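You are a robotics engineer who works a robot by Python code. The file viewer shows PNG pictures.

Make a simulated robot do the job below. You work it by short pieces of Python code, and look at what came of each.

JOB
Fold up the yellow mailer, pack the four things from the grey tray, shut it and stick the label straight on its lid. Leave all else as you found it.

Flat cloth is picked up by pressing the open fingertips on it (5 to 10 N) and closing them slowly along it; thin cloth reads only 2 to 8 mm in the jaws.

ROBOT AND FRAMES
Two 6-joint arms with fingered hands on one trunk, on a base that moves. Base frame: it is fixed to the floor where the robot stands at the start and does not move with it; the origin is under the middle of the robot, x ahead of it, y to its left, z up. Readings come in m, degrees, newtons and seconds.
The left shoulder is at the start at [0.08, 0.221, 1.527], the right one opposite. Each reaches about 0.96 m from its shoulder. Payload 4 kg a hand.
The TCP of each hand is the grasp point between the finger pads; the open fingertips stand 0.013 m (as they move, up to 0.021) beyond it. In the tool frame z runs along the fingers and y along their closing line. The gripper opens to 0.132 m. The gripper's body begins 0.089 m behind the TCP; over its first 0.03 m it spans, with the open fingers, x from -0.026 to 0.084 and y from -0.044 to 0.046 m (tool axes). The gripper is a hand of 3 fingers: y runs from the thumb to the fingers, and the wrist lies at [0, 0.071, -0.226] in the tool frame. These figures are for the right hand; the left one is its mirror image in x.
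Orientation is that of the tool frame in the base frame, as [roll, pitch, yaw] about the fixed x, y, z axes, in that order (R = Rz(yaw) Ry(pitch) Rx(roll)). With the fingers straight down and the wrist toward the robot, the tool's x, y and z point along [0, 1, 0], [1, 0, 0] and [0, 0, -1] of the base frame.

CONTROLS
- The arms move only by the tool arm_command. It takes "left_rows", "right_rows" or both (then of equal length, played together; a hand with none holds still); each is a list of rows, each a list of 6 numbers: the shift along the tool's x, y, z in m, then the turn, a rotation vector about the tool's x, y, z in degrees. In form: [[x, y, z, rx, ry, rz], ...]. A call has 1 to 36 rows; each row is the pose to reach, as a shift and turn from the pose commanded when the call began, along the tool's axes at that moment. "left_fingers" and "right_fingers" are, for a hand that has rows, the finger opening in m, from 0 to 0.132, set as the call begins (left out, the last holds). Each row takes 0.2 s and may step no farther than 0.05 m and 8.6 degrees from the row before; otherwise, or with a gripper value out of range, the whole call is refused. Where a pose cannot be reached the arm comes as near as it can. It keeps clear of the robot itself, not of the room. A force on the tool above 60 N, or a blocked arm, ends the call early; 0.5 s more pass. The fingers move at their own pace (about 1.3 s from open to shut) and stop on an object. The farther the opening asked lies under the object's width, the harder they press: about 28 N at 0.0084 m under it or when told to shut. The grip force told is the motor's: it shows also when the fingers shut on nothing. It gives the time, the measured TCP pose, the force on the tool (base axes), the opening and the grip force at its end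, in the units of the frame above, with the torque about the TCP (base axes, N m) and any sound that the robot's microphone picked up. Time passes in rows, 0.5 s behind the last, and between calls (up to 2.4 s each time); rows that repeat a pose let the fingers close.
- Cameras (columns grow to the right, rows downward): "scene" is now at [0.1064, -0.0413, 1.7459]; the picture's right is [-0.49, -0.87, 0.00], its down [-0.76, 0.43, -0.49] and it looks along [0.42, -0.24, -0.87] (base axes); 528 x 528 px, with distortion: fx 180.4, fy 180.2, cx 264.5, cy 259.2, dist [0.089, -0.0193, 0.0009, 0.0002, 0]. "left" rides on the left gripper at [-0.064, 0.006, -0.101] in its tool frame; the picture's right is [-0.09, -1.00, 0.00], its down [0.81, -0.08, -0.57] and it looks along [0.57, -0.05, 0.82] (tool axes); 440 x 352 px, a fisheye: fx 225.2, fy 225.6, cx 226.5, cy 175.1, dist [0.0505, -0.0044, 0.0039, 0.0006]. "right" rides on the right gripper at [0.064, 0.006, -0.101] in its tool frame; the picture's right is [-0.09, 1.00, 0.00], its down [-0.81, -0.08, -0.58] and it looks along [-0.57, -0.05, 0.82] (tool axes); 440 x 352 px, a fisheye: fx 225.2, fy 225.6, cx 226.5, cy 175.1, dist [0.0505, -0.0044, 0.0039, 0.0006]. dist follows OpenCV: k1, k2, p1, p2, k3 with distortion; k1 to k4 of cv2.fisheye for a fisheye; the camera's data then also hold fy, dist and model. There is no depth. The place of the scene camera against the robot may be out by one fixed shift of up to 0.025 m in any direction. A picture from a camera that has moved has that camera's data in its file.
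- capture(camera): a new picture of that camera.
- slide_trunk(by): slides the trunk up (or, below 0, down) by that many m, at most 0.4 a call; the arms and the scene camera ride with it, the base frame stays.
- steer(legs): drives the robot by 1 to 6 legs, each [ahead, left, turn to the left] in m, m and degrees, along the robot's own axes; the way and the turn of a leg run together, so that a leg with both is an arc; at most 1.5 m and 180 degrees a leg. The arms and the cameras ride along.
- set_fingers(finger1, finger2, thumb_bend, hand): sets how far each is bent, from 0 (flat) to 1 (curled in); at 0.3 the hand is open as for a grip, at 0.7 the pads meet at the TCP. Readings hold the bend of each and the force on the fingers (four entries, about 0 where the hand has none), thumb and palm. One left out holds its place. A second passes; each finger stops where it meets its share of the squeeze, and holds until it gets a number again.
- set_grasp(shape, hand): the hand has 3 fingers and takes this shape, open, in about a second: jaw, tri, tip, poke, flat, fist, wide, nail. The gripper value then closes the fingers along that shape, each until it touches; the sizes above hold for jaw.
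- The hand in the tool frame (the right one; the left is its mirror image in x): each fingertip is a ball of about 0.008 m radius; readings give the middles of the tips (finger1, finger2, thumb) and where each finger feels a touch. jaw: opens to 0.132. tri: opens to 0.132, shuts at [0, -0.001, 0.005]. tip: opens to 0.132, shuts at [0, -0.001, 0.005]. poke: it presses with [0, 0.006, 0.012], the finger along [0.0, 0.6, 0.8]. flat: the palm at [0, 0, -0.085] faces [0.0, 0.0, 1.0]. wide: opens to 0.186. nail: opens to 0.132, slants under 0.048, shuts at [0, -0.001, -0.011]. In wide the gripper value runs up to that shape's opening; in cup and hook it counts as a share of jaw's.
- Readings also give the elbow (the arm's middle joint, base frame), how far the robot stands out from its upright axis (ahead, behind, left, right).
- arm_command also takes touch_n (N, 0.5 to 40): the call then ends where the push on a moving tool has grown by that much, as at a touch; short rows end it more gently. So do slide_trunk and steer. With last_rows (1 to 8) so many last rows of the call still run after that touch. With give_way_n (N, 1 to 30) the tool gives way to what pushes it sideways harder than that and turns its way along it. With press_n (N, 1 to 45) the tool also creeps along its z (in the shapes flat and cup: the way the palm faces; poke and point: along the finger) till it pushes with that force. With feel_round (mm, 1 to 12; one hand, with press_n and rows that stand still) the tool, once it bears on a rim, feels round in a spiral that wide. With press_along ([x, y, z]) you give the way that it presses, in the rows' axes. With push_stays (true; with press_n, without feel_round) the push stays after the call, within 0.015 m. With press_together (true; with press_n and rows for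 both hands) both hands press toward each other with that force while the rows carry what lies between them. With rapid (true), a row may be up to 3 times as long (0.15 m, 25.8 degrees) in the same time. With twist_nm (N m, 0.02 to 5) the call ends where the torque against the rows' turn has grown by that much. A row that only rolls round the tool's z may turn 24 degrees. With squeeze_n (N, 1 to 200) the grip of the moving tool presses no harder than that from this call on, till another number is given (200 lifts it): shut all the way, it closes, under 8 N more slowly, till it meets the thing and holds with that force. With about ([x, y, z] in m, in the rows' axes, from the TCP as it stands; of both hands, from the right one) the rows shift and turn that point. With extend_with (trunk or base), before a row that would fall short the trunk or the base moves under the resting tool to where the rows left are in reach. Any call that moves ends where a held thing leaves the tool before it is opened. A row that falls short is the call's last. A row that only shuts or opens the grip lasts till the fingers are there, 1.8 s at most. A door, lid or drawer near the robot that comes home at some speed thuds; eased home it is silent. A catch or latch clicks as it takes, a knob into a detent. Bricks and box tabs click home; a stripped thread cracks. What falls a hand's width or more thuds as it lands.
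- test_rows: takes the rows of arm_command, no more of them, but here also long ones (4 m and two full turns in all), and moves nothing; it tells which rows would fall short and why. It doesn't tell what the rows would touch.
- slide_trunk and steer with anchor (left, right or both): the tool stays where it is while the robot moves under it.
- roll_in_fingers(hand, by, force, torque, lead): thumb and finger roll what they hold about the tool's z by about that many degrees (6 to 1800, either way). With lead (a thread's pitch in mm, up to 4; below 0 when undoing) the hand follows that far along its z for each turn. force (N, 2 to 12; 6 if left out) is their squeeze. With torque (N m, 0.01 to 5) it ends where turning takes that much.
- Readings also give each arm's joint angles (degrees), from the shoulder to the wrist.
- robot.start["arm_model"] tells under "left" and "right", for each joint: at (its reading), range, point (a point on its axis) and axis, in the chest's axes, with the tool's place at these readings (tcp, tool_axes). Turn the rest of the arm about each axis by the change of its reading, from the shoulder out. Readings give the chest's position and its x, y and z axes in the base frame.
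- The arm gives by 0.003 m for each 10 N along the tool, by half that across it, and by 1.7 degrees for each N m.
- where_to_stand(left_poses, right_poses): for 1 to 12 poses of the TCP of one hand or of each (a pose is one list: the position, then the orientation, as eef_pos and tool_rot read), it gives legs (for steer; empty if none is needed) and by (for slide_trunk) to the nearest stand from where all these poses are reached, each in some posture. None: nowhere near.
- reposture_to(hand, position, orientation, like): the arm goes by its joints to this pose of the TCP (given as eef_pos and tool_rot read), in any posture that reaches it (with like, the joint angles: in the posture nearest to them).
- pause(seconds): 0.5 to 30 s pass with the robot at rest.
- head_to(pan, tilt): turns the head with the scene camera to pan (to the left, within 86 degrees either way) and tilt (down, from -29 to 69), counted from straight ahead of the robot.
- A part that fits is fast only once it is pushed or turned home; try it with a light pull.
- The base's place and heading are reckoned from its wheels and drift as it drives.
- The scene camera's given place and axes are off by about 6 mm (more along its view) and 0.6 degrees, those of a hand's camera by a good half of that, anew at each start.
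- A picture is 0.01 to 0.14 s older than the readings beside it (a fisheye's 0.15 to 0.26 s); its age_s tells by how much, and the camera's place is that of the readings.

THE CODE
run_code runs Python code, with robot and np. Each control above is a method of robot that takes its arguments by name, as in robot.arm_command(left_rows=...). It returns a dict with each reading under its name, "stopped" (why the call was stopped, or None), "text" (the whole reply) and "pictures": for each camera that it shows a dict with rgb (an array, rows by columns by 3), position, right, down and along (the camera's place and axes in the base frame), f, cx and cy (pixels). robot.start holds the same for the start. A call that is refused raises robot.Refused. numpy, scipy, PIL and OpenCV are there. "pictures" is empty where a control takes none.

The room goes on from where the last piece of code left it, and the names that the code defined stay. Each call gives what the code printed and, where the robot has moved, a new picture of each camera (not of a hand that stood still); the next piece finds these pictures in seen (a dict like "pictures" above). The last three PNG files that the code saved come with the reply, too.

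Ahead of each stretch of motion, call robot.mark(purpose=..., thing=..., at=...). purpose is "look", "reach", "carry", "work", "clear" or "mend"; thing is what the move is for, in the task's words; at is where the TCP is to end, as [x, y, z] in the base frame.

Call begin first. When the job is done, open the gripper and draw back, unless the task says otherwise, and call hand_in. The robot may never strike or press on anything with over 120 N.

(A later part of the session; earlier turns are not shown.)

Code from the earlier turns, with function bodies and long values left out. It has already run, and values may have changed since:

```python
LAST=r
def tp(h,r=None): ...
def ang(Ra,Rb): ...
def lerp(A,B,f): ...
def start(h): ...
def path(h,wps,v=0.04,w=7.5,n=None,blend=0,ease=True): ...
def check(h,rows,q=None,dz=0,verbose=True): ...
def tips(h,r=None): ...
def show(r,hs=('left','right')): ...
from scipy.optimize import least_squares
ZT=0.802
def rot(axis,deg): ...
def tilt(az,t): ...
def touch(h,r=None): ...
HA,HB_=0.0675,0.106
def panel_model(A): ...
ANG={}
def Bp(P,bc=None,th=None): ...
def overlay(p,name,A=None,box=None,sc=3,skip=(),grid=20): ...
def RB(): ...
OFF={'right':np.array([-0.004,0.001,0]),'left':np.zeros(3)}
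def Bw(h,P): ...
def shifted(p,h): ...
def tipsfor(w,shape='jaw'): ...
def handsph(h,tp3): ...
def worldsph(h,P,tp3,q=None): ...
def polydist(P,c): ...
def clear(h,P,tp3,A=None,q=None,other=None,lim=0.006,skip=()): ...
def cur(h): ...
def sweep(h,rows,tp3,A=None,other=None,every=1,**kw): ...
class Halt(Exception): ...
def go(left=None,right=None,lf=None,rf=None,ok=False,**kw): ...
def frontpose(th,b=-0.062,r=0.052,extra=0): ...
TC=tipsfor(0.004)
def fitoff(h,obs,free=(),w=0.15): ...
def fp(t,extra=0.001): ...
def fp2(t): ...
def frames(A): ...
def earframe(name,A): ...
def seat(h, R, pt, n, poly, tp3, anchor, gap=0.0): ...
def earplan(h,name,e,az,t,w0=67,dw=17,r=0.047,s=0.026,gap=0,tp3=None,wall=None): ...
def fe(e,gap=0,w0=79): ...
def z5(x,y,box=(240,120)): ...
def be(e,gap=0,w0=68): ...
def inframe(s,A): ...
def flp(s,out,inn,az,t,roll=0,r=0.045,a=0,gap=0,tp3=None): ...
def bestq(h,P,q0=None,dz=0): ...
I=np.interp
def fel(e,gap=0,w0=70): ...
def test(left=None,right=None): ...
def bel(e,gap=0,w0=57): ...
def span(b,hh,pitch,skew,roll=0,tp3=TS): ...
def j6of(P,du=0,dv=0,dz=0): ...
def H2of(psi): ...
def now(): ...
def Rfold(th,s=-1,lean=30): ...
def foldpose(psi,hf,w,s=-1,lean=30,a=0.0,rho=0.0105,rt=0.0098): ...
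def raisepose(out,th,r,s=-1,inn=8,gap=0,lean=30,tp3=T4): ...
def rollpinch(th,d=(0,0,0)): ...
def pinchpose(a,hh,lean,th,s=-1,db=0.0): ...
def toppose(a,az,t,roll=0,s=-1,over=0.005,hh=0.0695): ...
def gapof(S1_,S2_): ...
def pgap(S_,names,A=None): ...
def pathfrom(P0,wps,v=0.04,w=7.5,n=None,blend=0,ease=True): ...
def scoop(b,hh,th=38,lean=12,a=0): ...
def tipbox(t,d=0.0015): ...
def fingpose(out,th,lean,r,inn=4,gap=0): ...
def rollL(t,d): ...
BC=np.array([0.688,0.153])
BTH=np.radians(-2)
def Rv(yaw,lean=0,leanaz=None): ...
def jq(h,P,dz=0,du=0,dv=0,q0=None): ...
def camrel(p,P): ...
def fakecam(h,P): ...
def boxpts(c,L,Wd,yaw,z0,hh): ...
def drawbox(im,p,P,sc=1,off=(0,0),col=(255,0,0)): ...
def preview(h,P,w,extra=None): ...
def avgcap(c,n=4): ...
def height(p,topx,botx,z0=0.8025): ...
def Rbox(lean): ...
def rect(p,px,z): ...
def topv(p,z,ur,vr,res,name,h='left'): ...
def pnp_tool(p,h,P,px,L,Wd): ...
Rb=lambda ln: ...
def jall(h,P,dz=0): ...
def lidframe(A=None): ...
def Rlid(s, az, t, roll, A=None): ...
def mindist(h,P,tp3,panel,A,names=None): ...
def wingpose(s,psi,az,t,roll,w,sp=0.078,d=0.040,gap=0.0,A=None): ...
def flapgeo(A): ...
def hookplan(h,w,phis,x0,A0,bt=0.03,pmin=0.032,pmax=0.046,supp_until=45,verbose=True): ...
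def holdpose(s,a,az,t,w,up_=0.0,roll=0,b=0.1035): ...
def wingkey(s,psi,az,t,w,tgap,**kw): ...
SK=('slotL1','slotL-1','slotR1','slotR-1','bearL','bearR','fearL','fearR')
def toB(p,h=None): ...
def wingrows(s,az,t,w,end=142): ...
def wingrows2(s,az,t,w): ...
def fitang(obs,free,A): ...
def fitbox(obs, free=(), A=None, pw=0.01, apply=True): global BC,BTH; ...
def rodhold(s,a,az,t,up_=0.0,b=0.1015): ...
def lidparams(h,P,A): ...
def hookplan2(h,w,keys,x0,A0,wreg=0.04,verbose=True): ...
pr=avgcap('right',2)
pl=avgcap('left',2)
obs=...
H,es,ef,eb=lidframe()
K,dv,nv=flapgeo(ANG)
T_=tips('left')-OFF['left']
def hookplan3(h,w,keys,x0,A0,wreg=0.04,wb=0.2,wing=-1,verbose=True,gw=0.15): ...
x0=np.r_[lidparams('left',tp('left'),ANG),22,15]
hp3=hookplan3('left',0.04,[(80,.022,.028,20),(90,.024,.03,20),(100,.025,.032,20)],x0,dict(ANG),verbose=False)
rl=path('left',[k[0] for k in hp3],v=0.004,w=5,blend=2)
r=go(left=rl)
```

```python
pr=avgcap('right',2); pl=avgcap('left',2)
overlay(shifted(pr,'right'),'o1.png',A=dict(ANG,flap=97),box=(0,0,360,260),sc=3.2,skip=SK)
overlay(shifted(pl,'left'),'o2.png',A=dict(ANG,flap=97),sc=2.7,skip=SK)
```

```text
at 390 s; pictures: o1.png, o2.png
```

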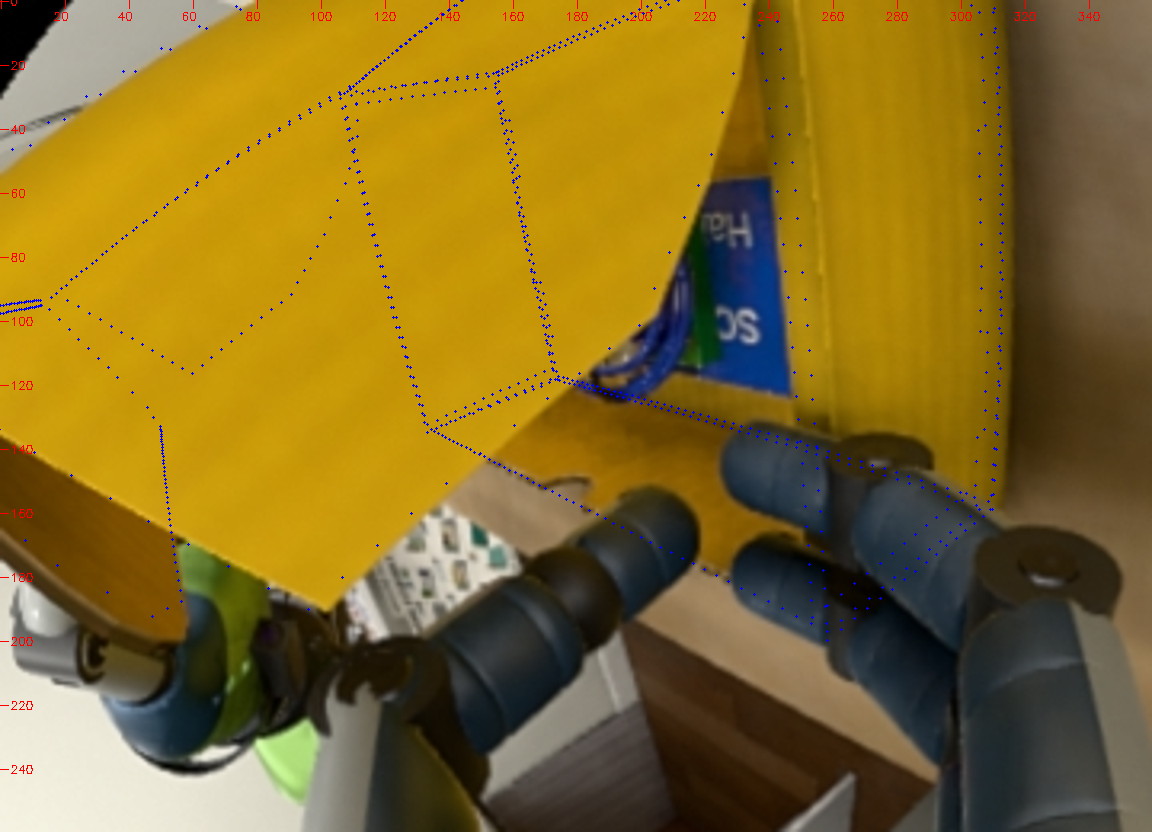

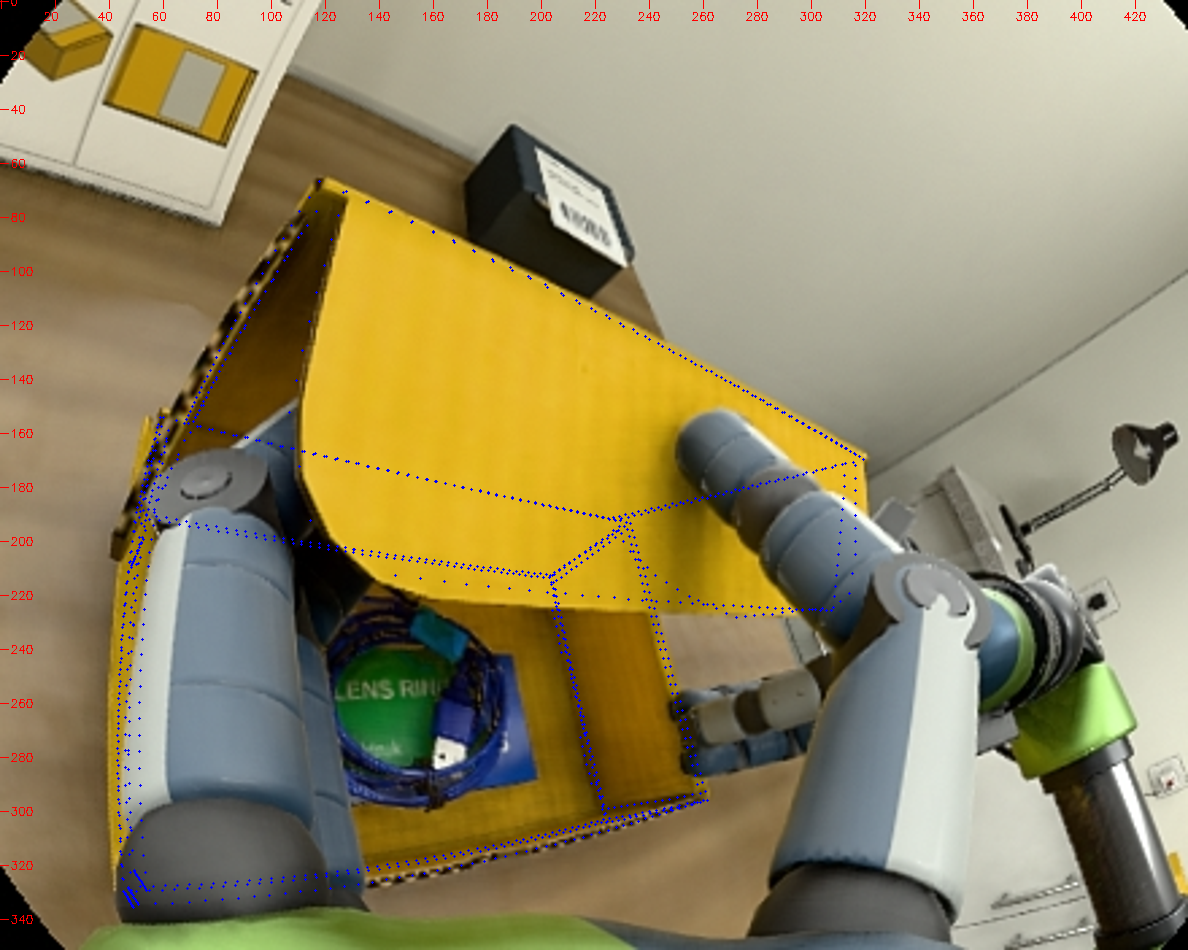

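```python
pCard=avgcap('left',6)
obs=[(pl,'left',('lid',3),(118.5,67.5)),(pl,'left',('lid',2),(320,169)),(pl,'left',('flap',0),(128,74)),(pl,'left',('flap',5),(150,219)),(pl,'left',(-0.0675,-0.1045,0.0622),(262,294.5)),(pl,'left',(-0.0665,-0.0995,0),(223,299)),(pl,'left',('wingL',6),(43,205)),
     (pr,'right',('wingR',6),(103.5,190)),(pr,'right',(-0.0675,0,0.0622),(181,155))]
ANG.update(lid=20,flap=95)
fitbox(obs,('back','lid','flap','wingR','wingL'),pw=0.3)
print(BC,np.degrees(BTH))
overlay(shifted(pl,'left'),'o2.png',sc=2.7,skip=SK)
def backstop(az,t,b=-0.042,z=0.028,gap=0.001,A=None):
    A=dict(ANG,back=84) if A is None else A; R=RB()@tilt(az,t); be=np.radians(84)
    n=RB()@np.array([np.sin(be),0,-np.cos(be)]); f=TC[:2]@R.T; i=np.argmin(f@n)
    return (Bw('right',[HA+z/np.tan(be),b,z])+n*(0.00125+0.008+gap)-f[i],R)
for az,t in ((90,40),(96,35),(96,45),(102,40)):
    P=backstop(az,t); print(az,t,P[0].round(3),[ (dz,du,jq('right',P,dz,du)) for dz,du in ((0,0),(-0.04,0),(-0.08,0),(0,0.04))],clear('right',P,TC,dict(ANG,back=84,lid=10,flap=50),lim=0.005))
```

```text
d [ 0.   -1.2   0.72] {'back': 87.5, 'lid': 20.9, 'flap': 95.7, 'wingR': 68.9, 'wingL': 71.2} res [-0.3, 4.9, -0.6, 1.6, 0.3, 1.9, -0.2, 0.9, -1.4, 0.2, -1.2, 3.6, 1.4, -2.8, -3.7, -0.2, -6.6, -0.6]
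[0.7046 0.1413] -3.1561556728877806
90 40 [0.795 0.099 0.841] [(0, 0, None), (-0.04, 0, array([  1.,  40.,  33.,  80., -87.,  73.])), (-0.08, 0, array([  1.,  36.,  47.,  80., -89.,  83.])), (0, 0.04, array([  2.,  32.,  39.,  80., -87.,  72.]))] {'f2m-back': 0, 'f2t-back': 2, 'f2p-back': -3, 'wrist-lid': 3, 'palm-lid': -4, 'f2p-lid': 0, 'wrist-wingR': 5, 'palm-wingR': -4, 'f2p-wingR': 1, 'f2m-bearR': 2, 'f2p-bearR': -4, 'f2p-outR': 2}
96 35 [0.795 0.101 0.84 ] [(0, 0, None), (-0.04, 0, array([  0.,  45.,  26.,  74., -90.,  71.])), (-0.08, 0, array([  0.,  40.,  43.,  75., -93.,  82.])), (0, 0.04, array([  0.,  36.,  36.,  74., -90.,  71.]))] {'f2m-back': 2, 'f2t-back': 2, 'f2p-back': 3, 'wrist-lid': 2, 'palm-lid': 0, 'f2p-lid': 3, 'wrist-wingR': 3, 'palm-wingR': 1, 'f2p-wingR': 3, 'f2p-bearR': 3}
96 45 [0.795 0.099 0.841] [(0, 0, None), (-0.04, 0, None), (-0.08, 0, array([  2.,  45.,  27.,  83., -95.,  72.])), (0, 0.04, None)] {'f2m-back': 2, 'f2t-back': 2, 'f2p-back': 5, 'palm-lid': 2, 'palm-wingR': 2, 'f2p-bearR': 3}
102 40 [0.794 0.101 0.841] [(0, 0, None), (-0.04, 0, None), (-0.08, 0, array([  1.,  53.,  14.,  76., -97.,  65.])), (0, 0.04, None)] {'f2m-back': 3, 'f2t-back': 2}
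at 390 s; pictures: o2.png
```

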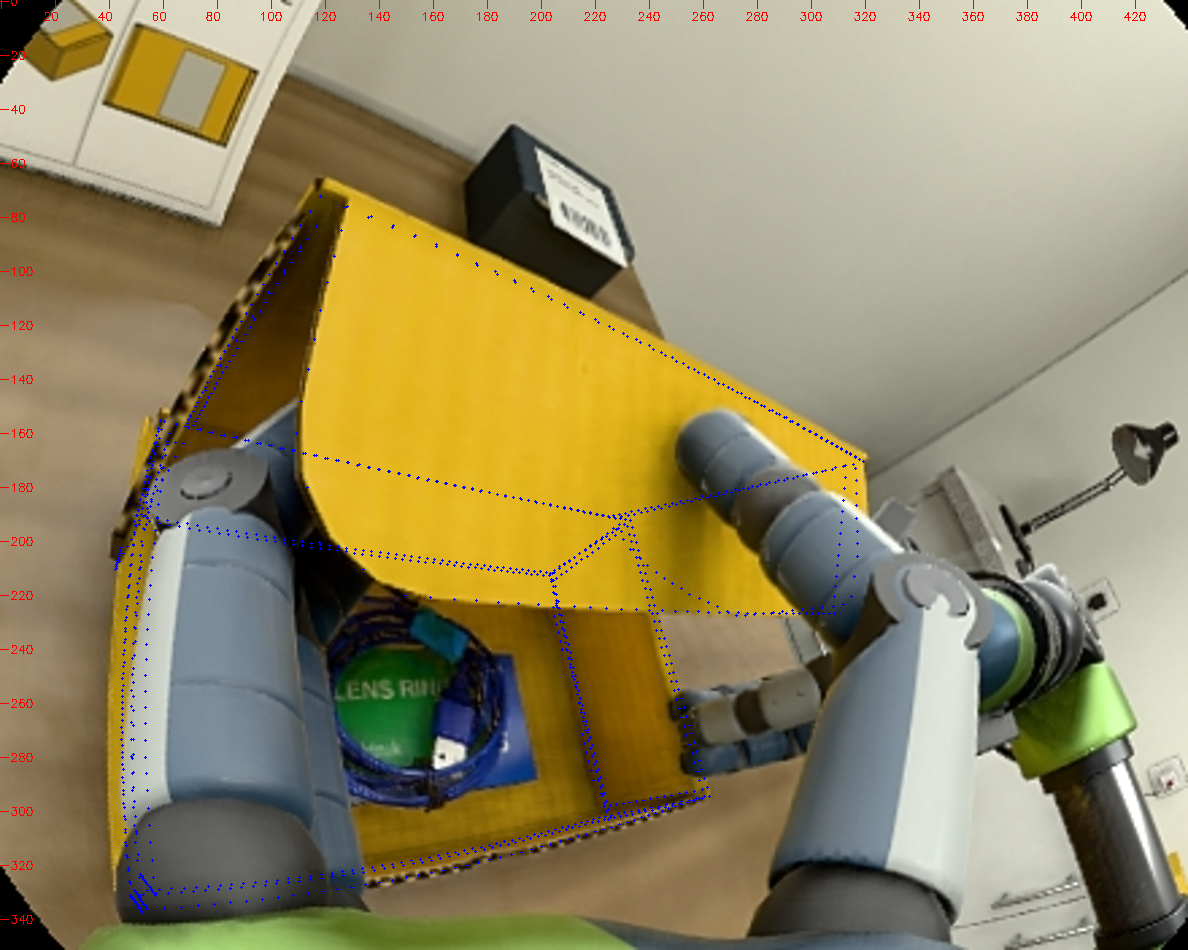

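```python
def Aof(theta,phi,back=84.5,wing=None):
    A=dict(ANG,back=back,lid=90+theta-back,flap=phi)
    w=float(I(theta,[5,25,45,70],[70,76,84,87])) if wing is None else wing
    A.update(wingL=w,wingR=w); return A
def cgrip(theta,phi,tau,yaw,w=0.04,bf=-0.025,back=84.5,tg=0.0,fg=0.0,side=0):
    A=Aof(theta,phi,back); H,es,ef,eb=lidframe(A); K,dv,nv=flapgeo(A); K=K+OFF['left']
    R=RB()@rot([0,1,0],-tau)@rot([1,0,0],side)@Rv(yaw); t3=tipsfor(w)@R.T
    i=np.argmin(t3[:2]@nv)
    M=np.array([ef,nv,eb]); rhs=np.array([K@ef-0.00995-tg-t3[2]@ef, K@nv+0.0098+fg-t3[i]@nv, (K@eb+bf)-t3[:2].mean(0)@eb])
    p=np.linalg.solve(M,rhs); T_=p+t3-K
    info='q %.3f p %s n %s bth %.3f zmin %.3f'%(-(T_[2]@es),(T_[:2]@dv).round(3),(T_[:2]@nv).round(3),T_[2]@eb,(p+t3)[:2,2].min()-ZT-OFF['left'][2])
    return (p,R),A,info
for theta,tau,yaw in ((10,0,138),(10,-8,138),(10,-8,130),(33,15,138),(50,32,140),(62,42,142),(66,44,142),(70,46,142),(70,40,142),(70,40,150)):
    P,A,info=cgrip(theta,99,tau,yaw); print(theta,tau,yaw,info,jq('left',P),clear('left',P,tipsfor(0.04),A,lim=0.012))
def backstop(az,t,b=-0.04,z=0.045,gap=0.001,A=None,roll=0):
    A=Aof(10,50) if A is None else A; R=RB()@tilt(az,t)@rot([0,0,1],roll); n=RB()@np.array([1.,0,0])
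    p0=Bw('right',[0.11,b,z])-R@TC[:2].mean(0)
    for d in np.arange(0,0.04,0.0005):
        P=(p0-d*n,R)
        if min(mindist('right',P,TC,k,A)[0] for k in('back','lid'))<=gap: break
    return P
for az,t,roll in ((90,25,0),(92,18,0),(96,22,0),(96,22,10),(100,20,15)):
    P=backstop(az,t,roll=roll); print(az,t,roll,P[0].round(3),jq('right',P),clear('right',P,TC,Aof(10,50),lim=0.005,other=worldsph('left',cgrip(10,99,-8,138)[0],tipsfor(0.04))))
```

```text
10 0 138 q -0.001 p [0.038 0.023] n [0.015 0.01 ] bth -0.063 zmin 0.189 [-24.  28.  90.  12. -80. 163.] {'thm-lid': 5, 'tht-lid': 2, 'f1m-flap': 12, 'thm-flap': 4, 'f1t-flap': 7, 'f2m-flap': 6, 'tht-flap': 1, 'f2t-flap': 2}
10 -8 138 q 0.003 p [0.036 0.022] n [0.017 0.01 ] bth -0.063 zmin 0.190 [-23.  33.  83.  16. -85. 164.] {'thm-lid': 5, 'tht-lid': 2, 'thm-flap': 3, 'f1t-flap': 9, 'f2m-flap': 6, 'tht-flap': 1, 'f2t-flap': 2}
10 -8 130 q 0.000 p [0.032 0.015] n [0.018 0.01 ] bth -0.069 zmin 0.192 [-22.  34.  81.  21. -86. 157.] {'thm-lid': 5, 'f2m-lid': 10, 'tht-lid': 2, 'f2t-lid': 8, 'thm-flap': 4, 'f1t-flap': 10, 'f2m-flap': 6, 'tht-flap': 1, 'f2t-flap': 2}
33 15 138 q 0.003 p [0.036 0.022] n [0.017 0.01 ] bth -0.063 zmin 0.157 [-29.  12. 106.   4. -67. 162.] {'thm-lid': 5, 'tht-lid': 2, 'thm-flap': 3, 'f1t-flap': 9, 'f2m-flap': 6, 'tht-flap': 1, 'f2t-flap': 2}
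50 32 140 q 0.004 p [0.037 0.023] n [0.017 0.01 ] bth -0.062 zmin 0.121 [-36.  -2. 110. -11. -43. 169.] {'thm-lid': 5, 'tht-lid': 2, 'thm-flap': 3, 'f1t-flap': 9, 'f2m-flap': 6, 'tht-flap': 1, 'f2t-flap': 2}
62 42 142 q 0.006 p [0.037 0.025] n [0.017 0.01 ] bth -0.060 zmin 0.092 [ -40.   -8.  107.  -32.  -27. -172.] {'thm-lid': 5, 'tht-lid': 2, 'thm-flap': 3, 'f1t-flap': 9, 'f2m-flap': 7, 'tht-flap': 2, 'f2t-flap': 2}
66 44 142 q 0.007 p [0.037 0.024] n [0.017 0.01 ] bth -0.060 zmin 0.083 [ -41.   -9.  105.  -40.  -24. -165.] {'f1t-front': 11, 'thm-lid': 5, 'tht-lid': 2, 'thm-flap': 4, 'f1t-flap': 9, 'f2m-flap': 7, 'tht-flap': 2, 'f2t-flap': 2}
70 46 142 q 0.008 p [0.036 0.024] n [0.018 0.01 ] bth -0.060 zmin 0.074 [ -41.   -9.  103.  -49.  -21. -156.] {'f1m-front': 5, 'f1t-front': 3, 'thm-lid': 5, 'tht-lid': 2, 'thm-flap': 4, 'f1t-flap': 10, 'f2m-flap': 7, 'tht-flap': 3, 'f2t-flap': 2}
70 40 142 q 0.012 p [0.033 0.022] n [0.019 0.01 ] bth -0.060 zmin 0.076 [ -40.   -8.  105.  -31.  -27. -172.] {'f1m-front': 8, 'f1t-front': 6, 'thm-lid': 5, 'tht-lid': 2, 'thm-flap': 6, 'f1t-flap': 11, 'f2m-flap': 6, 'tht-flap': 5, 'f2t-flap': 2}
70 40 150 q 0.015 p [0.036 0.027] n [0.017 0.01 ] bth -0.054 zmin 0.073 [ -41.   -7.  104.  -45.  -28. -153.] {'f1m-front': 5, 'f1t-front': 2, 'f2m-front': 10, 'f2t-front': 11, 'thm-lid': 6, 'tht-lid': 2, 'thm-flap': 8, 'f1t-flap': 9, 'f2m-flap': 7, 'tht-flap': 8, 'f2t-flap': 2}
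90 25 0 [0.798 0.103 0.857] [ -3.  38.  40.  66. -82.  81.] {'f2m-back': 1, 'f2t-back': 3, 'f2m-lid': 1, 'f2p-lid': 3, 'f2m-wingR': 3, 'f2p-wingR': 3, 'OTHER wrist-thm': -6}
92 18 0 [0.796 0.104 0.856] [ -5.  38.  43.  59. -82.  85.] {'f2m-back': 1, 'f2t-back': 2, 'f2m-lid': 1, 'f2p-lid': 4, 'OTHER wrist-thm': -16}
96 22 0 [0.795 0.104 0.857] [ -4.  42.  35.  63. -85.  78.] {'f2m-back': 1, 'f2t-back': 1, 'f2m-lid': 2, 'OTHER wrist-thm': -9}
96 22 10 [0.8   0.104 0.857] [ -4.  39.  40.  63. -79.  88.] {'f2m-back': 1, 'f2t-back': 4, 'f2m-lid': 1, 'f2p-lid': 4, 'OTHER wrist-thm': -6}
100 20 15 [0.8   0.104 0.857] [ -4.  40.  40.  61. -79.  90.] {'f2m-back': 1, 'f2t-back': 4, 'f2m-lid': 1, 'f2p-lid': 4, 'OTHER wrist-thm': -6}
at 390 s; pictures: none, as the robot has not moved
```

```python
def cgrip2(theta,phi,R,w=0.04,bf=0.05,back=84.5,tg=0.0,fg=0.0):
    A=Aof(theta,phi,back); H,es,ef,eb=lidframe(A); K,dv,nv=flapgeo(A); K=K+OFF['left']
    R=RB()@R; t3=tipsfor(w)@R.T; i=np.argmin(t3[:2]@nv)
    M=np.array([ef,nv,eb]); rhs=np.array([K@ef-0.00995-tg-t3[2]@ef, K@nv+0.0098+fg-t3[i]@nv, (K@eb+bf)-t3[:2].mean(0)@eb])
    p=np.linalg.solve(M,rhs); T_=p+t3-K
    info='q %.3f p %s n %s bth %.3f zmin %.3f'%(-(T_[2]@es),(T_[:2]@dv).round(3),(T_[:2]@nv).round(3),T_[2]@eb,(p+t3)[:2,2].min()-ZT-OFF['left'][2])
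    return (p,R),A,info
def Rc_(tau,yaw,side): return rot([0,1,0],-tau)@rot([1,0,0],-side)@Rv(yaw)
print(Rc_(0,130,20)[:,2],Rc_(30,130,0)[:,2])
for bf in (0.05,0.07):
  for theta,tau,yaw,side in ((15,-8,135,0),(15,-15,135,10),(33,5,135,10),(50,18,135,15),(64,30,135,15),(64,25,135,25),(69,32,135,15),(69,25,138,25),(69,20,142,30)):
    P,A,info=cgrip2(theta,99,Rc_(tau,yaw,side),bf=bf); print(bf,theta,tau,yaw,side,info,jq('left',P),{k:v for k,v in clear('left',P,tipsfor(0.04),A,lim=0.01).items() if 'front' in k or v<1 or k[:2] not in('f1','f2','th')})
for az,t,b in ((90,22,0.02),(92,15,0.03),(90,15,0.04)):
    P=backstop(az,t,b=b,A=Aof(30,99)); print(az,t,P[0].round(3),jq('right',P),clear('right',P,TC,Aof(30,99),lim=0.005,other=worldsph('left',cgrip2(33,99,Rc_(5,135,10))[0],tipsfor(0.04))))
```

```text
[ 0.     -0.342  -0.9397] [ 0.5    0.    -0.866]
0.05 15 -8 135 0 q 0.005 p [0.033 0.018] n [0.019 0.01 ] bth 0.010 zmin 0.187 [-15.  28.  90.  21. -90. 156.] {}
0.05 15 -15 135 10 q 0.001 p [0.032 0.021] n [0.023 0.01 ] bth 0.010 zmin 0.185 [-11.  30.  85.  32. -91. 160.] {}
0.05 33 5 135 10 q 0.000 p [0.033 0.021] n [0.022 0.01 ] bth 0.010 zmin 0.162 [-13.  12. 107.  28. -77. 152.] {}
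0.05 50 18 135 15 q -0.001 p [0.033 0.023] n [0.024 0.01 ] bth 0.011 zmin 0.128 [-12.  -2. 114.  36. -60. 140.] {}
0.05 64 30 135 15 q 0.000 p [0.032 0.023] n [0.025 0.01 ] bth 0.011 zmin 0.094 [-14. -11. 114.  44. -42. 123.] {}
0.05 64 25 135 25 q -0.002 p [0.033 0.027] n [0.027 0.01 ] bth 0.014 zmin 0.094 [ -7.  -9. 110.  59. -51. 118.] {}
0.05 69 32 135 15 q 0.002 p [0.031 0.022] n [0.025 0.01 ] bth 0.011 zmin 0.082 [-15. -12. 112.  47. -39. 118.] {}
0.05 69 25 138 25 q 0.004 p [0.032 0.028] n [0.027 0.01 ] bth 0.016 zmin 0.082 [ -7.  -9. 109.  59. -48. 119.] {}
0.05 69 20 142 30 q 0.008 p [0.031 0.031] n [0.027 0.01 ] bth 0.020 zmin 0.079 [ -5.  -7. 106.  62. -51. 125.] {'f2m-front': 9, 'f2t-front': 9}
0.07 15 -8 135 0 q 0.005 p [0.033 0.018] n [0.019 0.01 ] bth 0.030 zmin 0.187 [-13.  27.  91.  22. -91. 155.] {}
0.07 15 -15 135 10 q 0.001 p [0.032 0.021] n [0.023 0.01 ] bth 0.030 zmin 0.185 [ -9.  30.  86.  33. -92. 158.] {}
0.07 33 5 135 10 q 0.000 p [0.033 0.021] n [0.022 0.01 ] bth 0.030 zmin 0.162 [-10.  12. 108.  30. -78. 150.] {}
0.07 50 18 135 15 q -0.001 p [0.033 0.023] n [0.024 0.01 ] bth 0.031 zmin 0.128 [ -9.  -2. 114.  38. -61. 137.] {}
0.07 64 30 135 15 q 0.000 p [0.032 0.023] n [0.025 0.01 ] bth 0.031 zmin 0.094 [-10. -11. 114.  47. -45. 120.] {}
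0.07 64 25 135 25 q -0.002 p [0.033 0.027] n [0.027 0.01 ] bth 0.034 zmin 0.094 [ -4.  -9. 110.  61. -54. 116.] {}
0.07 69 32 135 15 q 0.002 p [0.031 0.022] n [0.025 0.01 ] bth 0.031 zmin 0.082 [-11. -13. 113.  50. -42. 114.] {}
0.07 69 25 138 25 q 0.004 p [0.032 0.028] n [0.027 0.01 ] bth 0.036 zmin 0.082 [ -4. -10. 109.  61. -51. 116.] {}
0.07 69 20 142 30 q 0.008 p [0.031 0.031] n [0.027 0.01 ] bth 0.040 zmin 0.079 [ -1.  -7. 106.  63. -54. 123.] {'f2m-front': 9, 'f2t-front': 9}
90 22 [0.802 0.164 0.857] [-10.  40.  38.  64. -75.  84.] {'f2m-back': 1, 'f2t-back': 4, 'f2m-lid': 1}
92 15 [0.801 0.175 0.856] [-13.  42.  37.  57. -74.  88.] {'f2m-back': 1, 'f2t-back': 3, 'f2m-lid': 1}
90 15 [0.803 0.185 0.856] [-14.  42.  38.  57. -72.  90.] {'f2m-back': 1, 'f2t-back': 4, 'f2m-lid': 1, 'OTHER wrist-thm': 28}
at 390 s; pictures: none, as the robot has not moved
```

```python
import inspect
ps=avgcap('scene',3); pl=avgcap('left',3); pr=avgcap('right',3)
```

```text
at 390 s; pictures: none, as the robot has not moved
```

```python
print(ANG, BC, np.degrees(BTH), SK)
overlay(shifted(ps,'left') if False else ps,'s.png',box=(120,120,360,340),sc=4,skip=SK)
overlay(pl,'l.png',sc=2.3,skip=SK)
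overlay(pr,'r.png',sc=2.3,skip=SK)
```

```text
{'back': 87.5, 'lid': 20.9, 'wingR': 68.9, 'flap': 95.7, 'front': 89, 'fearR': 90, 'bearR': 90, 'outR': 90, 'inR': 180, 'fearL': 90, 'bearL': 90, 'outL': 90, 'inL': 180, 'wingL': 71.2} [0.7046 0.1413] -3.1561556728877806 ('slotL1', 'slotL-1', 'slotR1', 'slotR-1', 'bearL', 'bearR', 'fearL', 'fearR')
at 390 s; pictures: s.png, l.png, r.png
```

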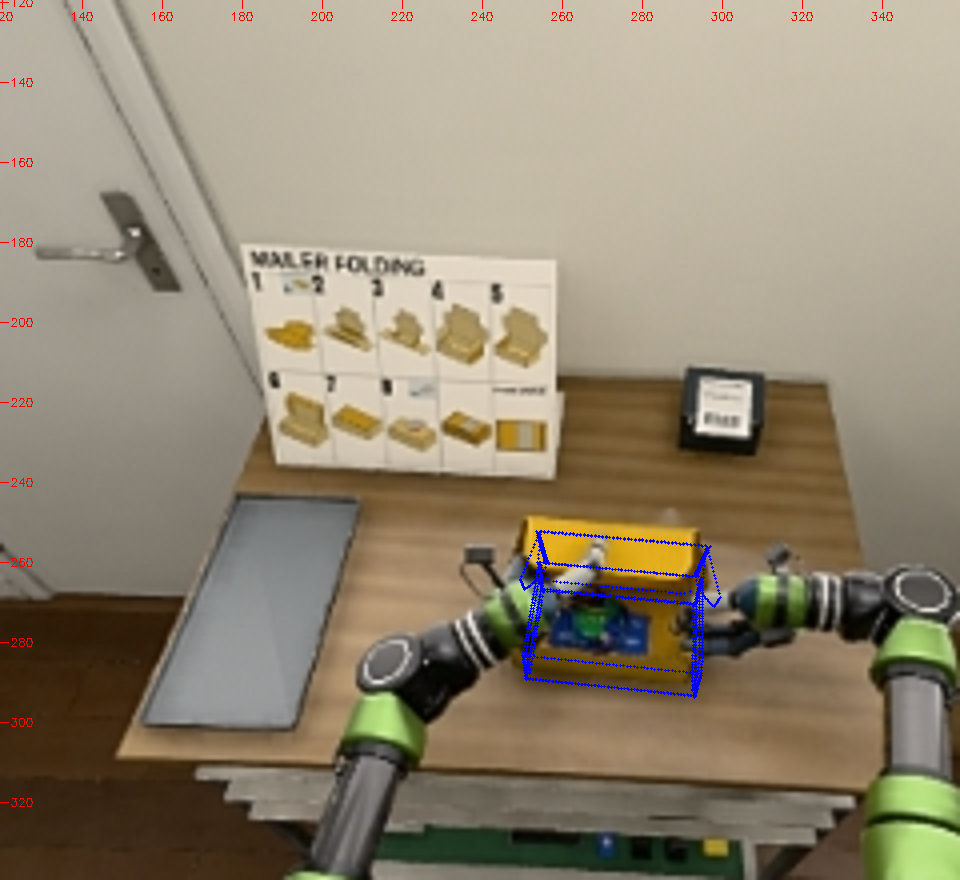

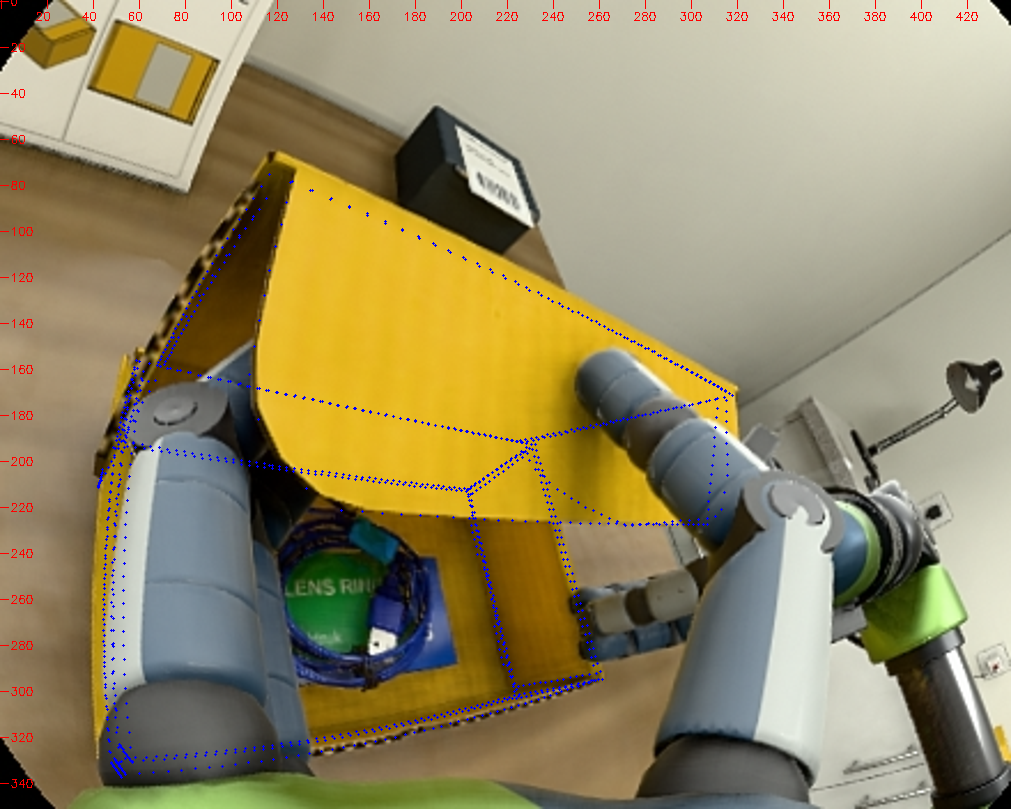

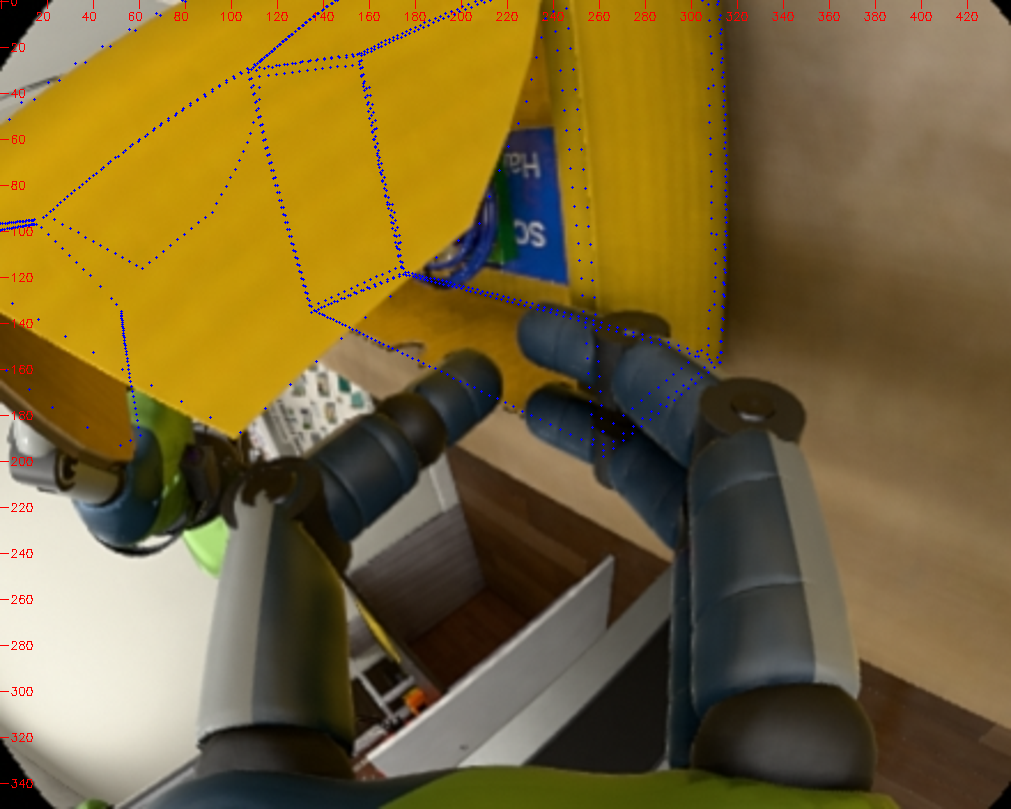

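```python
def cg(theta,phi,tau,yaw,side,w=0.04,bf=0.05,back=84.5,tg=0.,fg=0.):
    R=Rc_(tau,yaw,side); P,A,info=cgrip2(theta,phi,R,w,bf,back,tg,fg)
    H,es,ef,eb=lidframe(A); K,dv,nv=flapgeo(A); K=K+OFF['left']; T_=P[0]+tipsfor(w)@P[1].T-K
    return P,A,dict(q=-(T_[2]@es),p=T_[:2]@dv,n=T_[:2]@nv,bth=T_[2]@eb,bf=T_[:2]@eb,zmin=(P[0]+tipsfor(w)@P[1].T)[:2,2].min()-ZT-OFF['left'][2])
import itertools
for theta,phi in ((12,92),(33,96),(50,99),(65,100.5),(70,100.5)):
    res=[]
    for tau,yaw,side,w,bf in itertools.product(np.arange(-25,45,5),(125,135,145,155),(0,10,20,30),(0.04,0.05),(0.05,)):
        P,A,d=cg(theta,phi,tau,yaw,side,w,bf)
        if d['q']<0.009 or d['q']>0.02: continue
        i=np.argmin(d['n'])
        if not 0.026<d['p'][i]<0.042: continue
        if d['zmin']<0.072: continue
        q=jq('left',P)
        if q is None or q[0]<-23: continue
        res.append((abs(d['n'][0]-d['n'][1]),tau,yaw,side,w,round(d['q'],3),d['p'].round(3),d['n'].round(3),round(d['bth'],3),round(d['zmin'],3),q))
    print('theta',theta,len(res))
    res.sort(key=lambda r:-r[-1][0])
    for r in res[:10]: print('  ',r[1:])
```

```text
(np.int64(-25), 145, 10, 0.05, np.float64(0.013), array([0.042, 0.034]), array([0.021, 0.01 ]), np.float64(0.012), np.float64(0.188), array([-11.,  35.,  75.,  27., -93., 170.]))
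   (np.int64(-25), 145, 0, 0.05, np.float64(0.019), array([0.039, 0.029]), array([0.018, 0.01 ]), np.float64(0.012), np.float64(0.189), array([-15.,  38.,  71.,  19., -95., 167.]))
   (np.int64(-20), 145, 0, 0.05, np.float64(0.016), array([0.042, 0.031]), array([0.017, 0.01 ]), np.float64(0.012), np.float64(0.189), array([-15.,  35.,  78.,  18., -94., 167.]))
   (np.int64(-15), 145, 0, 0.05, np.float64(0.012), array([0.045, 0.033]), array([0.016, 0.01 ]), np.float64(0.012), np.float64(0.188), array([-16.,  32.,  84.,  16., -92., 166.]))
theta 33 18
   (np.int64(-25), 135, 30, 0.05, np.float64(0.012), array([0.034, 0.034]), array([0.029, 0.01 ]), np.float64(0.009), np.float64(0.155), array([ -3.,  23.,  84.,  50., -86., 165.]))
   (np.int64(-20), 145, 30, 0.04, np.float64(0.012), array([0.03 , 0.031]), array([0.027, 0.01 ]), np.float64(0.022), np.float64(0.157), array([ -4.,  21.,  90.,  44., -83., 172.]))
   (np.int64(-20), 145, 30, 0.05, np.float64(0.018), array([0.037, 0.038]), array([0.027, 0.01 ]), np.float64(0.017), np.float64(0.152), array([ -4.,  20.,  90.,  44., -83., 172.]))
   (np.int64(-15), 145, 30, 0.05, np.float64(0.013), array([0.04, 0.04]), array([0.027, 0.01 ]), np.float64(0.017), np.float64(0.151), array([ -4.,  18.,  94.,  44., -80., 169.]))
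   (np.int64(-10), 145, 30, 0.05, np.float64(0.009), array([0.043, 0.041]), array([0.027, 0.01 ]), np.float64(0.017), np.float64(0.15), array([ -4.,  15.,  98.,  44., -77., 166.]))
   (np.int64(-25), 135, 20, 0.05, np.float64(0.015), array([0.029, 0.027]), array([0.028, 0.01 ]), np.float64(0.006), np.float64(0.16), array([ -7.,  27.,  83.,  42., -90., 164.]))
   (np.int64(-20), 135, 20, 0.05, np.float64(0.012), array([0.032, 0.029]), array([0.027, 0.01 ]), np.float64(0.006), np.float64(0.158), array([ -7.,  24.,  88.,  41., -88., 163.]))
   (np.int64(-15), 145, 20, 0.04, np.float64(0.012), array([0.03 , 0.027]), array([0.025, 0.01 ]), np.float64(0.02), np.float64(0.159), array([ -8.,  21.,  94.,  34., -85., 169.]))
   (np.int64(-15), 145, 20, 0.05, np.float64(0.018), array([0.037, 0.034]), array([0.025, 0.01 ]), np.float64(0.014), np.float64(0.155), array([ -8.,  20.,  93.,  34., -84., 169.]))
   (np.int64(-10), 145, 20, 0.04, np.float64(0.009), array([0.033, 0.029]), array([0.025, 0.01 ]), np.float64(0.02), np.float64(0.158), array([ -8.,  18.,  98.,  34., -82., 167.]))
theta 50 34
   (np.int64(-25), 125, 30, 0.05, np.float64(0.014), array([0.022, 0.027]), array([0.03, 0.01]), np.float64(0.003), np.float64(0.126), array([ -3.,  20.,  84.,  57., -86., 154.]))
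   (np.int64(-20), 125, 30, 0.05, np.float64(0.011), array([0.026, 0.029]), array([0.03, 0.01]), np.float64(0.003), np.float64(0.124), array([ -3.,  17.,  88.,  57., -85., 151.]))
   (np.int64(-10), 135, 30, 0.04, np.float64(0.009), array([0.025, 0.027]), array([0.029, 0.01 ]), np.float64(0.016), np.float64(0.126), array([ -3.,  12.,  97.,  51., -78., 154.]))
   (np.int64(-15), 135, 30, 0.05, np.float64(0.018), array([0.028, 0.032]), array([0.028, 0.01 ]), np.float64(0.009), np.float64(0.122), array([ -4.,  14.,  93.,  51., -80., 157.]))
   (np.int64(-10), 135, 30, 0.05, np.float64(0.015), array([0.032, 0.033]), array([0.029, 0.01 ]), np.float64(0.009), np.float64(0.12), array([ -4.,  12.,  96.,  51., -77., 154.]))
   (np.int64(-10), 145, 30, 0.04, np.float64(0.018), array([0.024, 0.028]), array([0.026, 0.01 ]), np.float64(0.022), np.float64(0.125), array([ -4.,  11.,  98.,  45., -75., 164.]))
   (np.int64(-5), 135, 30, 0.05, np.float64(0.011), array([0.035, 0.035]), array([0.029, 0.01 ]), np.float64(0.009), np.float64(0.119), array([ -4.,   9.,  99.,  52., -74., 150.]))
   (np.int64(-5), 145, 30, 0.04, np.float64(0.015), array([0.027, 0.03 ]), array([0.026, 0.01 ]), np.float64(0.022), np.float64(0.123), array([ -4.,   9., 101.,  45., -72., 161.]))
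   (np.int64(0), 145, 30, 0.04, np.float64(0.012), array([0.03 , 0.032]), array([0.027, 0.01 ]), np.float64(0.022), np.float64(0.122), array([ -4.,   6., 104.,  46., -69., 157.]))
   (np.int64(0), 145, 30, 0.05, np.float64(0.017), array([0.038, 0.039]), array([0.027, 0.01 ]), np.float64(0.017), np.float64(0.115), array([ -5.,   6., 103.,  46., -68., 156.]))
theta 65 35
   (np.int64(-10), 125, 30, 0.05, np.float64(0.015), array([0.022, 0.027]), array([0.03, 0.01]), np.float64(0.003), np.float64(0.092), array([ -3.,  10.,  93.,  58., -78., 140.]))
   (np.int64(-5), 125, 30, 0.05, np.float64(0.012), array([0.025, 0.028]), array([0.03, 0.01]), np.float64(0.003), np.float64(0.091), array([ -3.,   7.,  96.,  59., -76., 136.]))
   (np.int64(0), 135, 30, 0.05, np.float64(0.019), array([0.027, 0.031]), array([0.028, 0.01 ]), np.float64(0.009), np.float64(0.088), array([ -4.,   4., 100.,  54., -68., 142.]))
   (np.int64(5), 135, 30, 0.04, np.float64(0.01), array([0.024, 0.027]), array([0.029, 0.01 ]), np.float64(0.016), np.float64(0.093), array([ -4.,   1., 103.,  56., -66., 138.]))
   (np.int64(5), 135, 30, 0.05, np.float64(0.016), array([0.031, 0.033]), array([0.029, 0.01 ]), np.float64(0.009), np.float64(0.086), array([ -4.,   1., 102.,  56., -65., 137.]))
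   (np.int64(5), 145, 30, 0.04, np.float64(0.019), array([0.023, 0.028]), array([0.026, 0.01 ]), np.float64(0.022), np.float64(0.091), array([ -4.,   1., 104.,  50., -62., 149.]))
   (np.int64(10), 135, 30, 0.05, np.float64(0.012), array([0.034, 0.035]), array([0.029, 0.01 ]), np.float64(0.009), np.float64(0.085), array([ -4.,  -1., 104.,  58., -62., 132.]))
   (np.int64(10), 145, 30, 0.04, np.float64(0.016), array([0.027, 0.03 ]), array([0.026, 0.01 ]), np.float64(0.022), np.float64(0.089), array([ -5.,  -2., 105.,  52., -58., 143.]))
   (np.int64(15), 145, 30, 0.04, np.float64(0.012), array([0.03 , 0.031]), array([0.027, 0.01 ]), np.float64(0.022), np.float64(0.088), array([ -5.,  -4., 107.,  55., -54., 137.]))
   (np.int64(15), 145, 30, 0.05, np.float64(0.018), array([0.037, 0.039]), array([0.027, 0.01 ]), np.float64(0.017), np.float64(0.081), array([ -5.,  -4., 106.,  55., -53., 137.]))
theta 70 23
   (np.int64(-5), 125, 30, 0.05, np.float64(0.015), array([0.022, 0.027]), array([0.03, 0.01]), np.float64(0.003), np.float64(0.081), array([ -3.,   7.,  95.,  59., -75., 135.]))
   (np.int64(0), 125, 30, 0.05, np.float64(0.012), array([0.025, 0.028]), array([0.03, 0.01]), np.float64(0.003), np.float64(0.079), array([ -3.,   4.,  98.,  60., -72., 131.]))
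   (np.int64(5), 135, 30, 0.05, np.float64(0.019), array([0.027, 0.031]), array([0.028, 0.01 ]), np.float64(0.009), np.float64(0.076), array([ -4.,   1., 101.,  57., -64., 136.]))
   (np.int64(10), 135, 30, 0.04, np.float64(0.01), array([0.024, 0.027]), array([0.029, 0.01 ]), np.float64(0.016), np.float64(0.081), array([ -4.,  -2., 103.,  59., -62., 131.]))
   (np.int64(10), 135, 30, 0.05, np.float64(0.016), array([0.031, 0.033]), array([0.029, 0.01 ]), np.float64(0.009), np.float64(0.074), array([ -4.,  -1., 102.,  59., -61., 130.]))
   (np.int64(15), 135, 30, 0.05, np.float64(0.012), array([0.034, 0.035]), array([0.029, 0.01 ]), np.float64(0.009), np.float64(0.073), array([ -4.,  -4., 104.,  62., -58., 124.]))
   (np.int64(10), 145, 30, 0.04, np.float64(0.019), array([0.023, 0.028]), array([0.026, 0.01 ]), np.float64(0.022), np.float64(0.08), array([ -5.,  -2., 104.,  53., -57., 142.]))
   (np.int64(15), 145, 30, 0.04, np.float64(0.016), array([0.027, 0.03 ]), array([0.026, 0.01 ]), np.float64(0.022), np.float64(0.078), array([ -5.,  -5., 105.,  56., -53., 135.]))
   (np.int64(20), 145, 30, 0.04, np.float64(0.012), array([0.03 , 0.031]), array([0.027, 0.01 ]), np.float64(0.022), np.float64(0.076), array([ -5.,  -7., 106.,  60., -49., 128.]))
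   (np.int64(25), 155, 30, 0.04, np.float64(0.017), array([0.032, 0.035]), array([0.024, 0.01 ]), np.float64(0.03), np.float64(0.073), array([ -6., -10., 107.,  59., -40., 133.]))
at 390 s; pictures: none, as the robot has not moved
```

```python
def fpose(theta,phi,R,p=0.036,w=0.05,bf=0.05,back=84.5,fg=0.0,wing=None):
    A=Aof(theta,phi,back,wing); H,es,ef,eb=lidframe(A); K,dv,nv=flapgeo(A); K=K+OFF['left']
    R=RB()@R; t3=tipsfor(w)@R.T; i=np.argmin(t3[:2]@nv)
    M=np.array([dv,nv,eb]); rhs=np.array([K@dv+p-t3[i]@dv, K@nv+0.0098+fg-t3[i]@nv, (K@eb+bf)-t3[:2].mean(0)@eb])
    pp=np.linalg.solve(M,rhs); T_=pp+t3-K
    return (pp,R),A,'thumb q %.3f behind %.3f | f%d p %s n %s'%(-(T_[2]@es),-(T_[2]@ef),i+1,(T_[:2]@dv).round(3),(T_[:2]@nv).round(3))
P0=start('left'); print((tips('left')-P0[0])@P0[1]); print(tipsfor(0.04))
H,es,ef,eb=lidframe(); K,dv,nv=flapgeo(ANG)
print('tips in lid frame (es,ef,eb)',((tips('left')-K-OFF['left'])@np.array([es,ef,eb]).T).round(4))
KEY=[(15,92,-17,145,5),(22,93,-14,144,10),(33,95,-8,142,15),(50,97,3,140,20),(62,98,11,138,25),(66,98,13,138,25),(71,98,15,138,25)]
for th,ph,ta,ya,si in KEY:
    P,A,d=cg(th,ph,ta,ya,si,0.05,0.05); print(th,{k:np.round(v,3) for k,v in d.items()},jq('left',P),clear('left',P,tipsfor(0.05),A,jq('left',P),skip=SK))
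for th,ph in((5,50),(7,60),(10,72),(13,84),(15,92)):
    P,A,inf=fpose(th,ph,Rc_(-17,145,5),0.033); print(th,ph,inf,P[0].round(4),jq('left',P),clear('left',P,tipsfor(0.05),A,jq('left',P),skip=SK))
```

```text
[[-0.0133  0.0277  0.0042]
 [ 0.0106  0.0267  0.0047]
 [-0.0007 -0.029   0.0035]]
[[ 0.012   0.0283  0.005 ]
 [-0.012   0.0283  0.005 ]
 [ 0.     -0.0288  0.004 ]]
tips in lid frame (es,ef,eb) [[-0.0238  0.0108  0.0603]
 [-0.0381  0.0253  0.0478]
 [ 0.0061  0.0235  0.0121]]
15 {'q': np.float64(0.012), 'p': array([0.044, 0.033]), 'n': array([0.019, 0.01 ]), 'bth': np.float64(0.012), 'bf': array([0.04, 0.06]), 'zmin': np.float64(0.185)} [-14.  31.  84.  21. -92. 168.] {'thm-lid': 5, 'tht-lid': 2, 'tht-flap': 6, 'f2t-flap': 2}
22 {'q': np.float64(0.012), 'p': array([0.042, 0.033]), 'n': array([0.021, 0.01 ]), 'bth': np.float64(0.011), 'bf': array([0.04, 0.06]), 'zmin': np.float64(0.175)} [-12.  26.  91.  26. -89. 168.] {'thm-lid': 6, 'tht-lid': 2, 'tht-flap': 5, 'f2t-flap': 2}
33 {'q': np.float64(0.012), 'p': array([0.04 , 0.033]), 'n': array([0.024, 0.01 ]), 'bth': np.float64(0.01), 'bf': array([0.041, 0.059]), 'zmin': np.float64(0.156)} [-11.  18.  99.  31. -83. 164.] {'thm-lid': 6, 'tht-lid': 2, 'f2m-flap': 6, 'tht-flap': 6, 'f2t-flap': 2}
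50 {'q': np.float64(0.013), 'p': array([0.037, 0.033]), 'n': array([0.026, 0.01 ]), 'bth': np.float64(0.01), 'bf': array([0.041, 0.059]), 'zmin': np.float64(0.122)} [ -9.   6. 107.  38. -70. 153.] {'tht-lid': 2, 'f2m-flap': 5, 'f2t-flap': 2}
62 {'q': np.float64(0.013), 'p': array([0.036, 0.034]), 'n': array([0.027, 0.01 ]), 'bth': np.float64(0.01), 'bf': array([0.042, 0.058]), 'zmin': np.float64(0.093)} [ -7.  -1. 107.  49. -60. 139.] {'tht-lid': 2, 'f2m-flap': 5, 'tht-flap': 6, 'f2t-flap': 2}
66 {'q': np.float64(0.014), 'p': array([0.034, 0.033]), 'n': array([0.027, 0.01 ]), 'bth': np.float64(0.01), 'bf': array([0.042, 0.058]), 'zmin': np.float64(0.085)} [ -7.  -3. 107.  50. -58. 135.] {'tht-lid': 2, 'f2m-flap': 5, 'f2t-flap': 2}
71 {'q': np.float64(0.016), 'p': array([0.032, 0.032]), 'n': array([0.028, 0.01 ]), 'bth': np.float64(0.01), 'bf': array([0.042, 0.058]), 'zmin': np.float64(0.074)} [ -7.  -4. 106.  52. -55. 132.] {'f2m-front': 5, 'f2t-front': 3, 'tht-lid': 2, 'f2m-flap': 5, 'f2t-flap': 2}
5 50 thumb q -0.009 behind 0.040 | f1 p [0.033 0.019] n [0.01  0.012] [0.7817 0.1685 1.015 ] [-13.  39.  74.  22. -90. 166.] {'f1m-flap': 5, 'f1t-flap': 2, 'f2t-flap': 4}
7 60 thumb q -0.010 behind 0.022 | f2 p [0.047 0.033] n [0.01 0.01] [0.7595 0.1697 1.0151] [-13.  36.  80.  21. -92. 168.] {'f1m-flap': 6, 'f1t-flap': 2, 'f2m-flap': 5, 'f2t-flap': 2}
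10 72 thumb q -0.002 behind 0.017 | f2 p [0.046 0.033] n [0.014 0.01 ] [0.7481 0.1703 1.0065] [-13.  34.  82.  21. -93. 168.] {'f1t-flap': 6, 'f2t-flap': 2}
13 84 thumb q 0.006 behind 0.012 | f2 p [0.045 0.033] n [0.017 0.01 ] [0.739  0.1709 0.9966] [-13.  32.  84.  21. -92. 168.] {'tht-lid': 4, 'tht-flap': 4, 'f2t-flap': 2}
15 92 thumb q 0.012 behind 0.010 | f2 p [0.043 0.033] n [0.019 0.01 ] [0.7342 0.1711 0.9895] [-13.  31.  84.  21. -92. 168.] {'thm-lid': 6, 'tht-lid': 2, 'tht-flap': 6, 'f2t-flap': 2}
at 390 s; pictures: none, as the robot has not moved
```

```python
P0=start('left'); H,es,ef,eb=lidframe()
Rg=Rc_(-17,145,5)
Ppre,Arest,inf=fpose(6,50,Rg,0.036,w=0.06,fg=0.012); Ppre=(Ppre[0]+[0,0,0.02],Ppre[1]); print(inf,Ppre[0],jq('left',Ppre))
P1=(P0[0]+0.026*es+0.004*ef,P0[1])
P2=(P0[0]+0.05*es+0.03*ef,lerp(P0,Ppre,0.12)[1])
P3=(np.array([0.70,0.18,1.055]),lerp(P0,Ppre,0.55)[1])
rows=path('left',[P1,P2,P3,Ppre],v=0.022,w=7.5,blend=12)
print(len(rows),ang(P0[1],Ppre[1]))
oth=cur('right')
for A in (Aof(6,50),Aof(12,50),Aof(14,65)):
    print('A',A['lid'],A['flap']); sweep('left',rows,tipsfor(0.06),A,other=oth,skip=SK,lim=0.008)
test(left=rows)
```

```text
thumb q -0.016 behind 0.052 | f1 p [0.036 0.022] n [0.022 0.024] [0.787  0.1653 1.0451] [-13.  42.  74.  22. -93. 168.]
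17 106.15827643159929
A 11.5 50
left rows 17 err 0.0000 margin 4 jump 18 q end [-13.  42.  74.  22. -93. 168.]
    11 {'f2t-flap': 8}
    12 {'f2t-flap': 8}
A 17.5 50
left rows 17 err 0.0000 margin 4 jump 18 q end [-13.  42.  74.  22. -93. 168.]
    0 {'thm-flap': 4, 'tht-flap': 4, 'f2m-wingL': 6}
    1 {'thm-flap': 5, 'tht-flap': 1}
    6 {'f2t-flap': 5}
    7 {'f2t-flap': 6}
A 19.5 65
left rows 17 err 0.0000 margin 4 jump 18 q end [-13.  42.  74.  22. -93. 168.]
    0 {'thm-flap': -6, 'tht-flap': -6, 'f2m-wingL': 5}
    1 {'f2m-flap': 8, 'tht-flap': 8, 'f2t-flap': 7}
    2 {'f2m-flap': 4, 'f2t-flap': 3}
    3 {'f2m-flap': 2, 'f2t-flap': 0}
    4 {'f2m-flap': 0, 'f2t-flap': -4}
    5 {'f2m-flap': 3, 'f2t-flap': 0}
    6 {'f2t-flap': 6}
every row is in reach
left fingertips at the last pose, as now bent (base frame): [[0.79, -0.081, 1.04], [0.771, -0.095, 1.045], [0.81, -0.135, 1.032]]
at 390 s; pictures: scene
```

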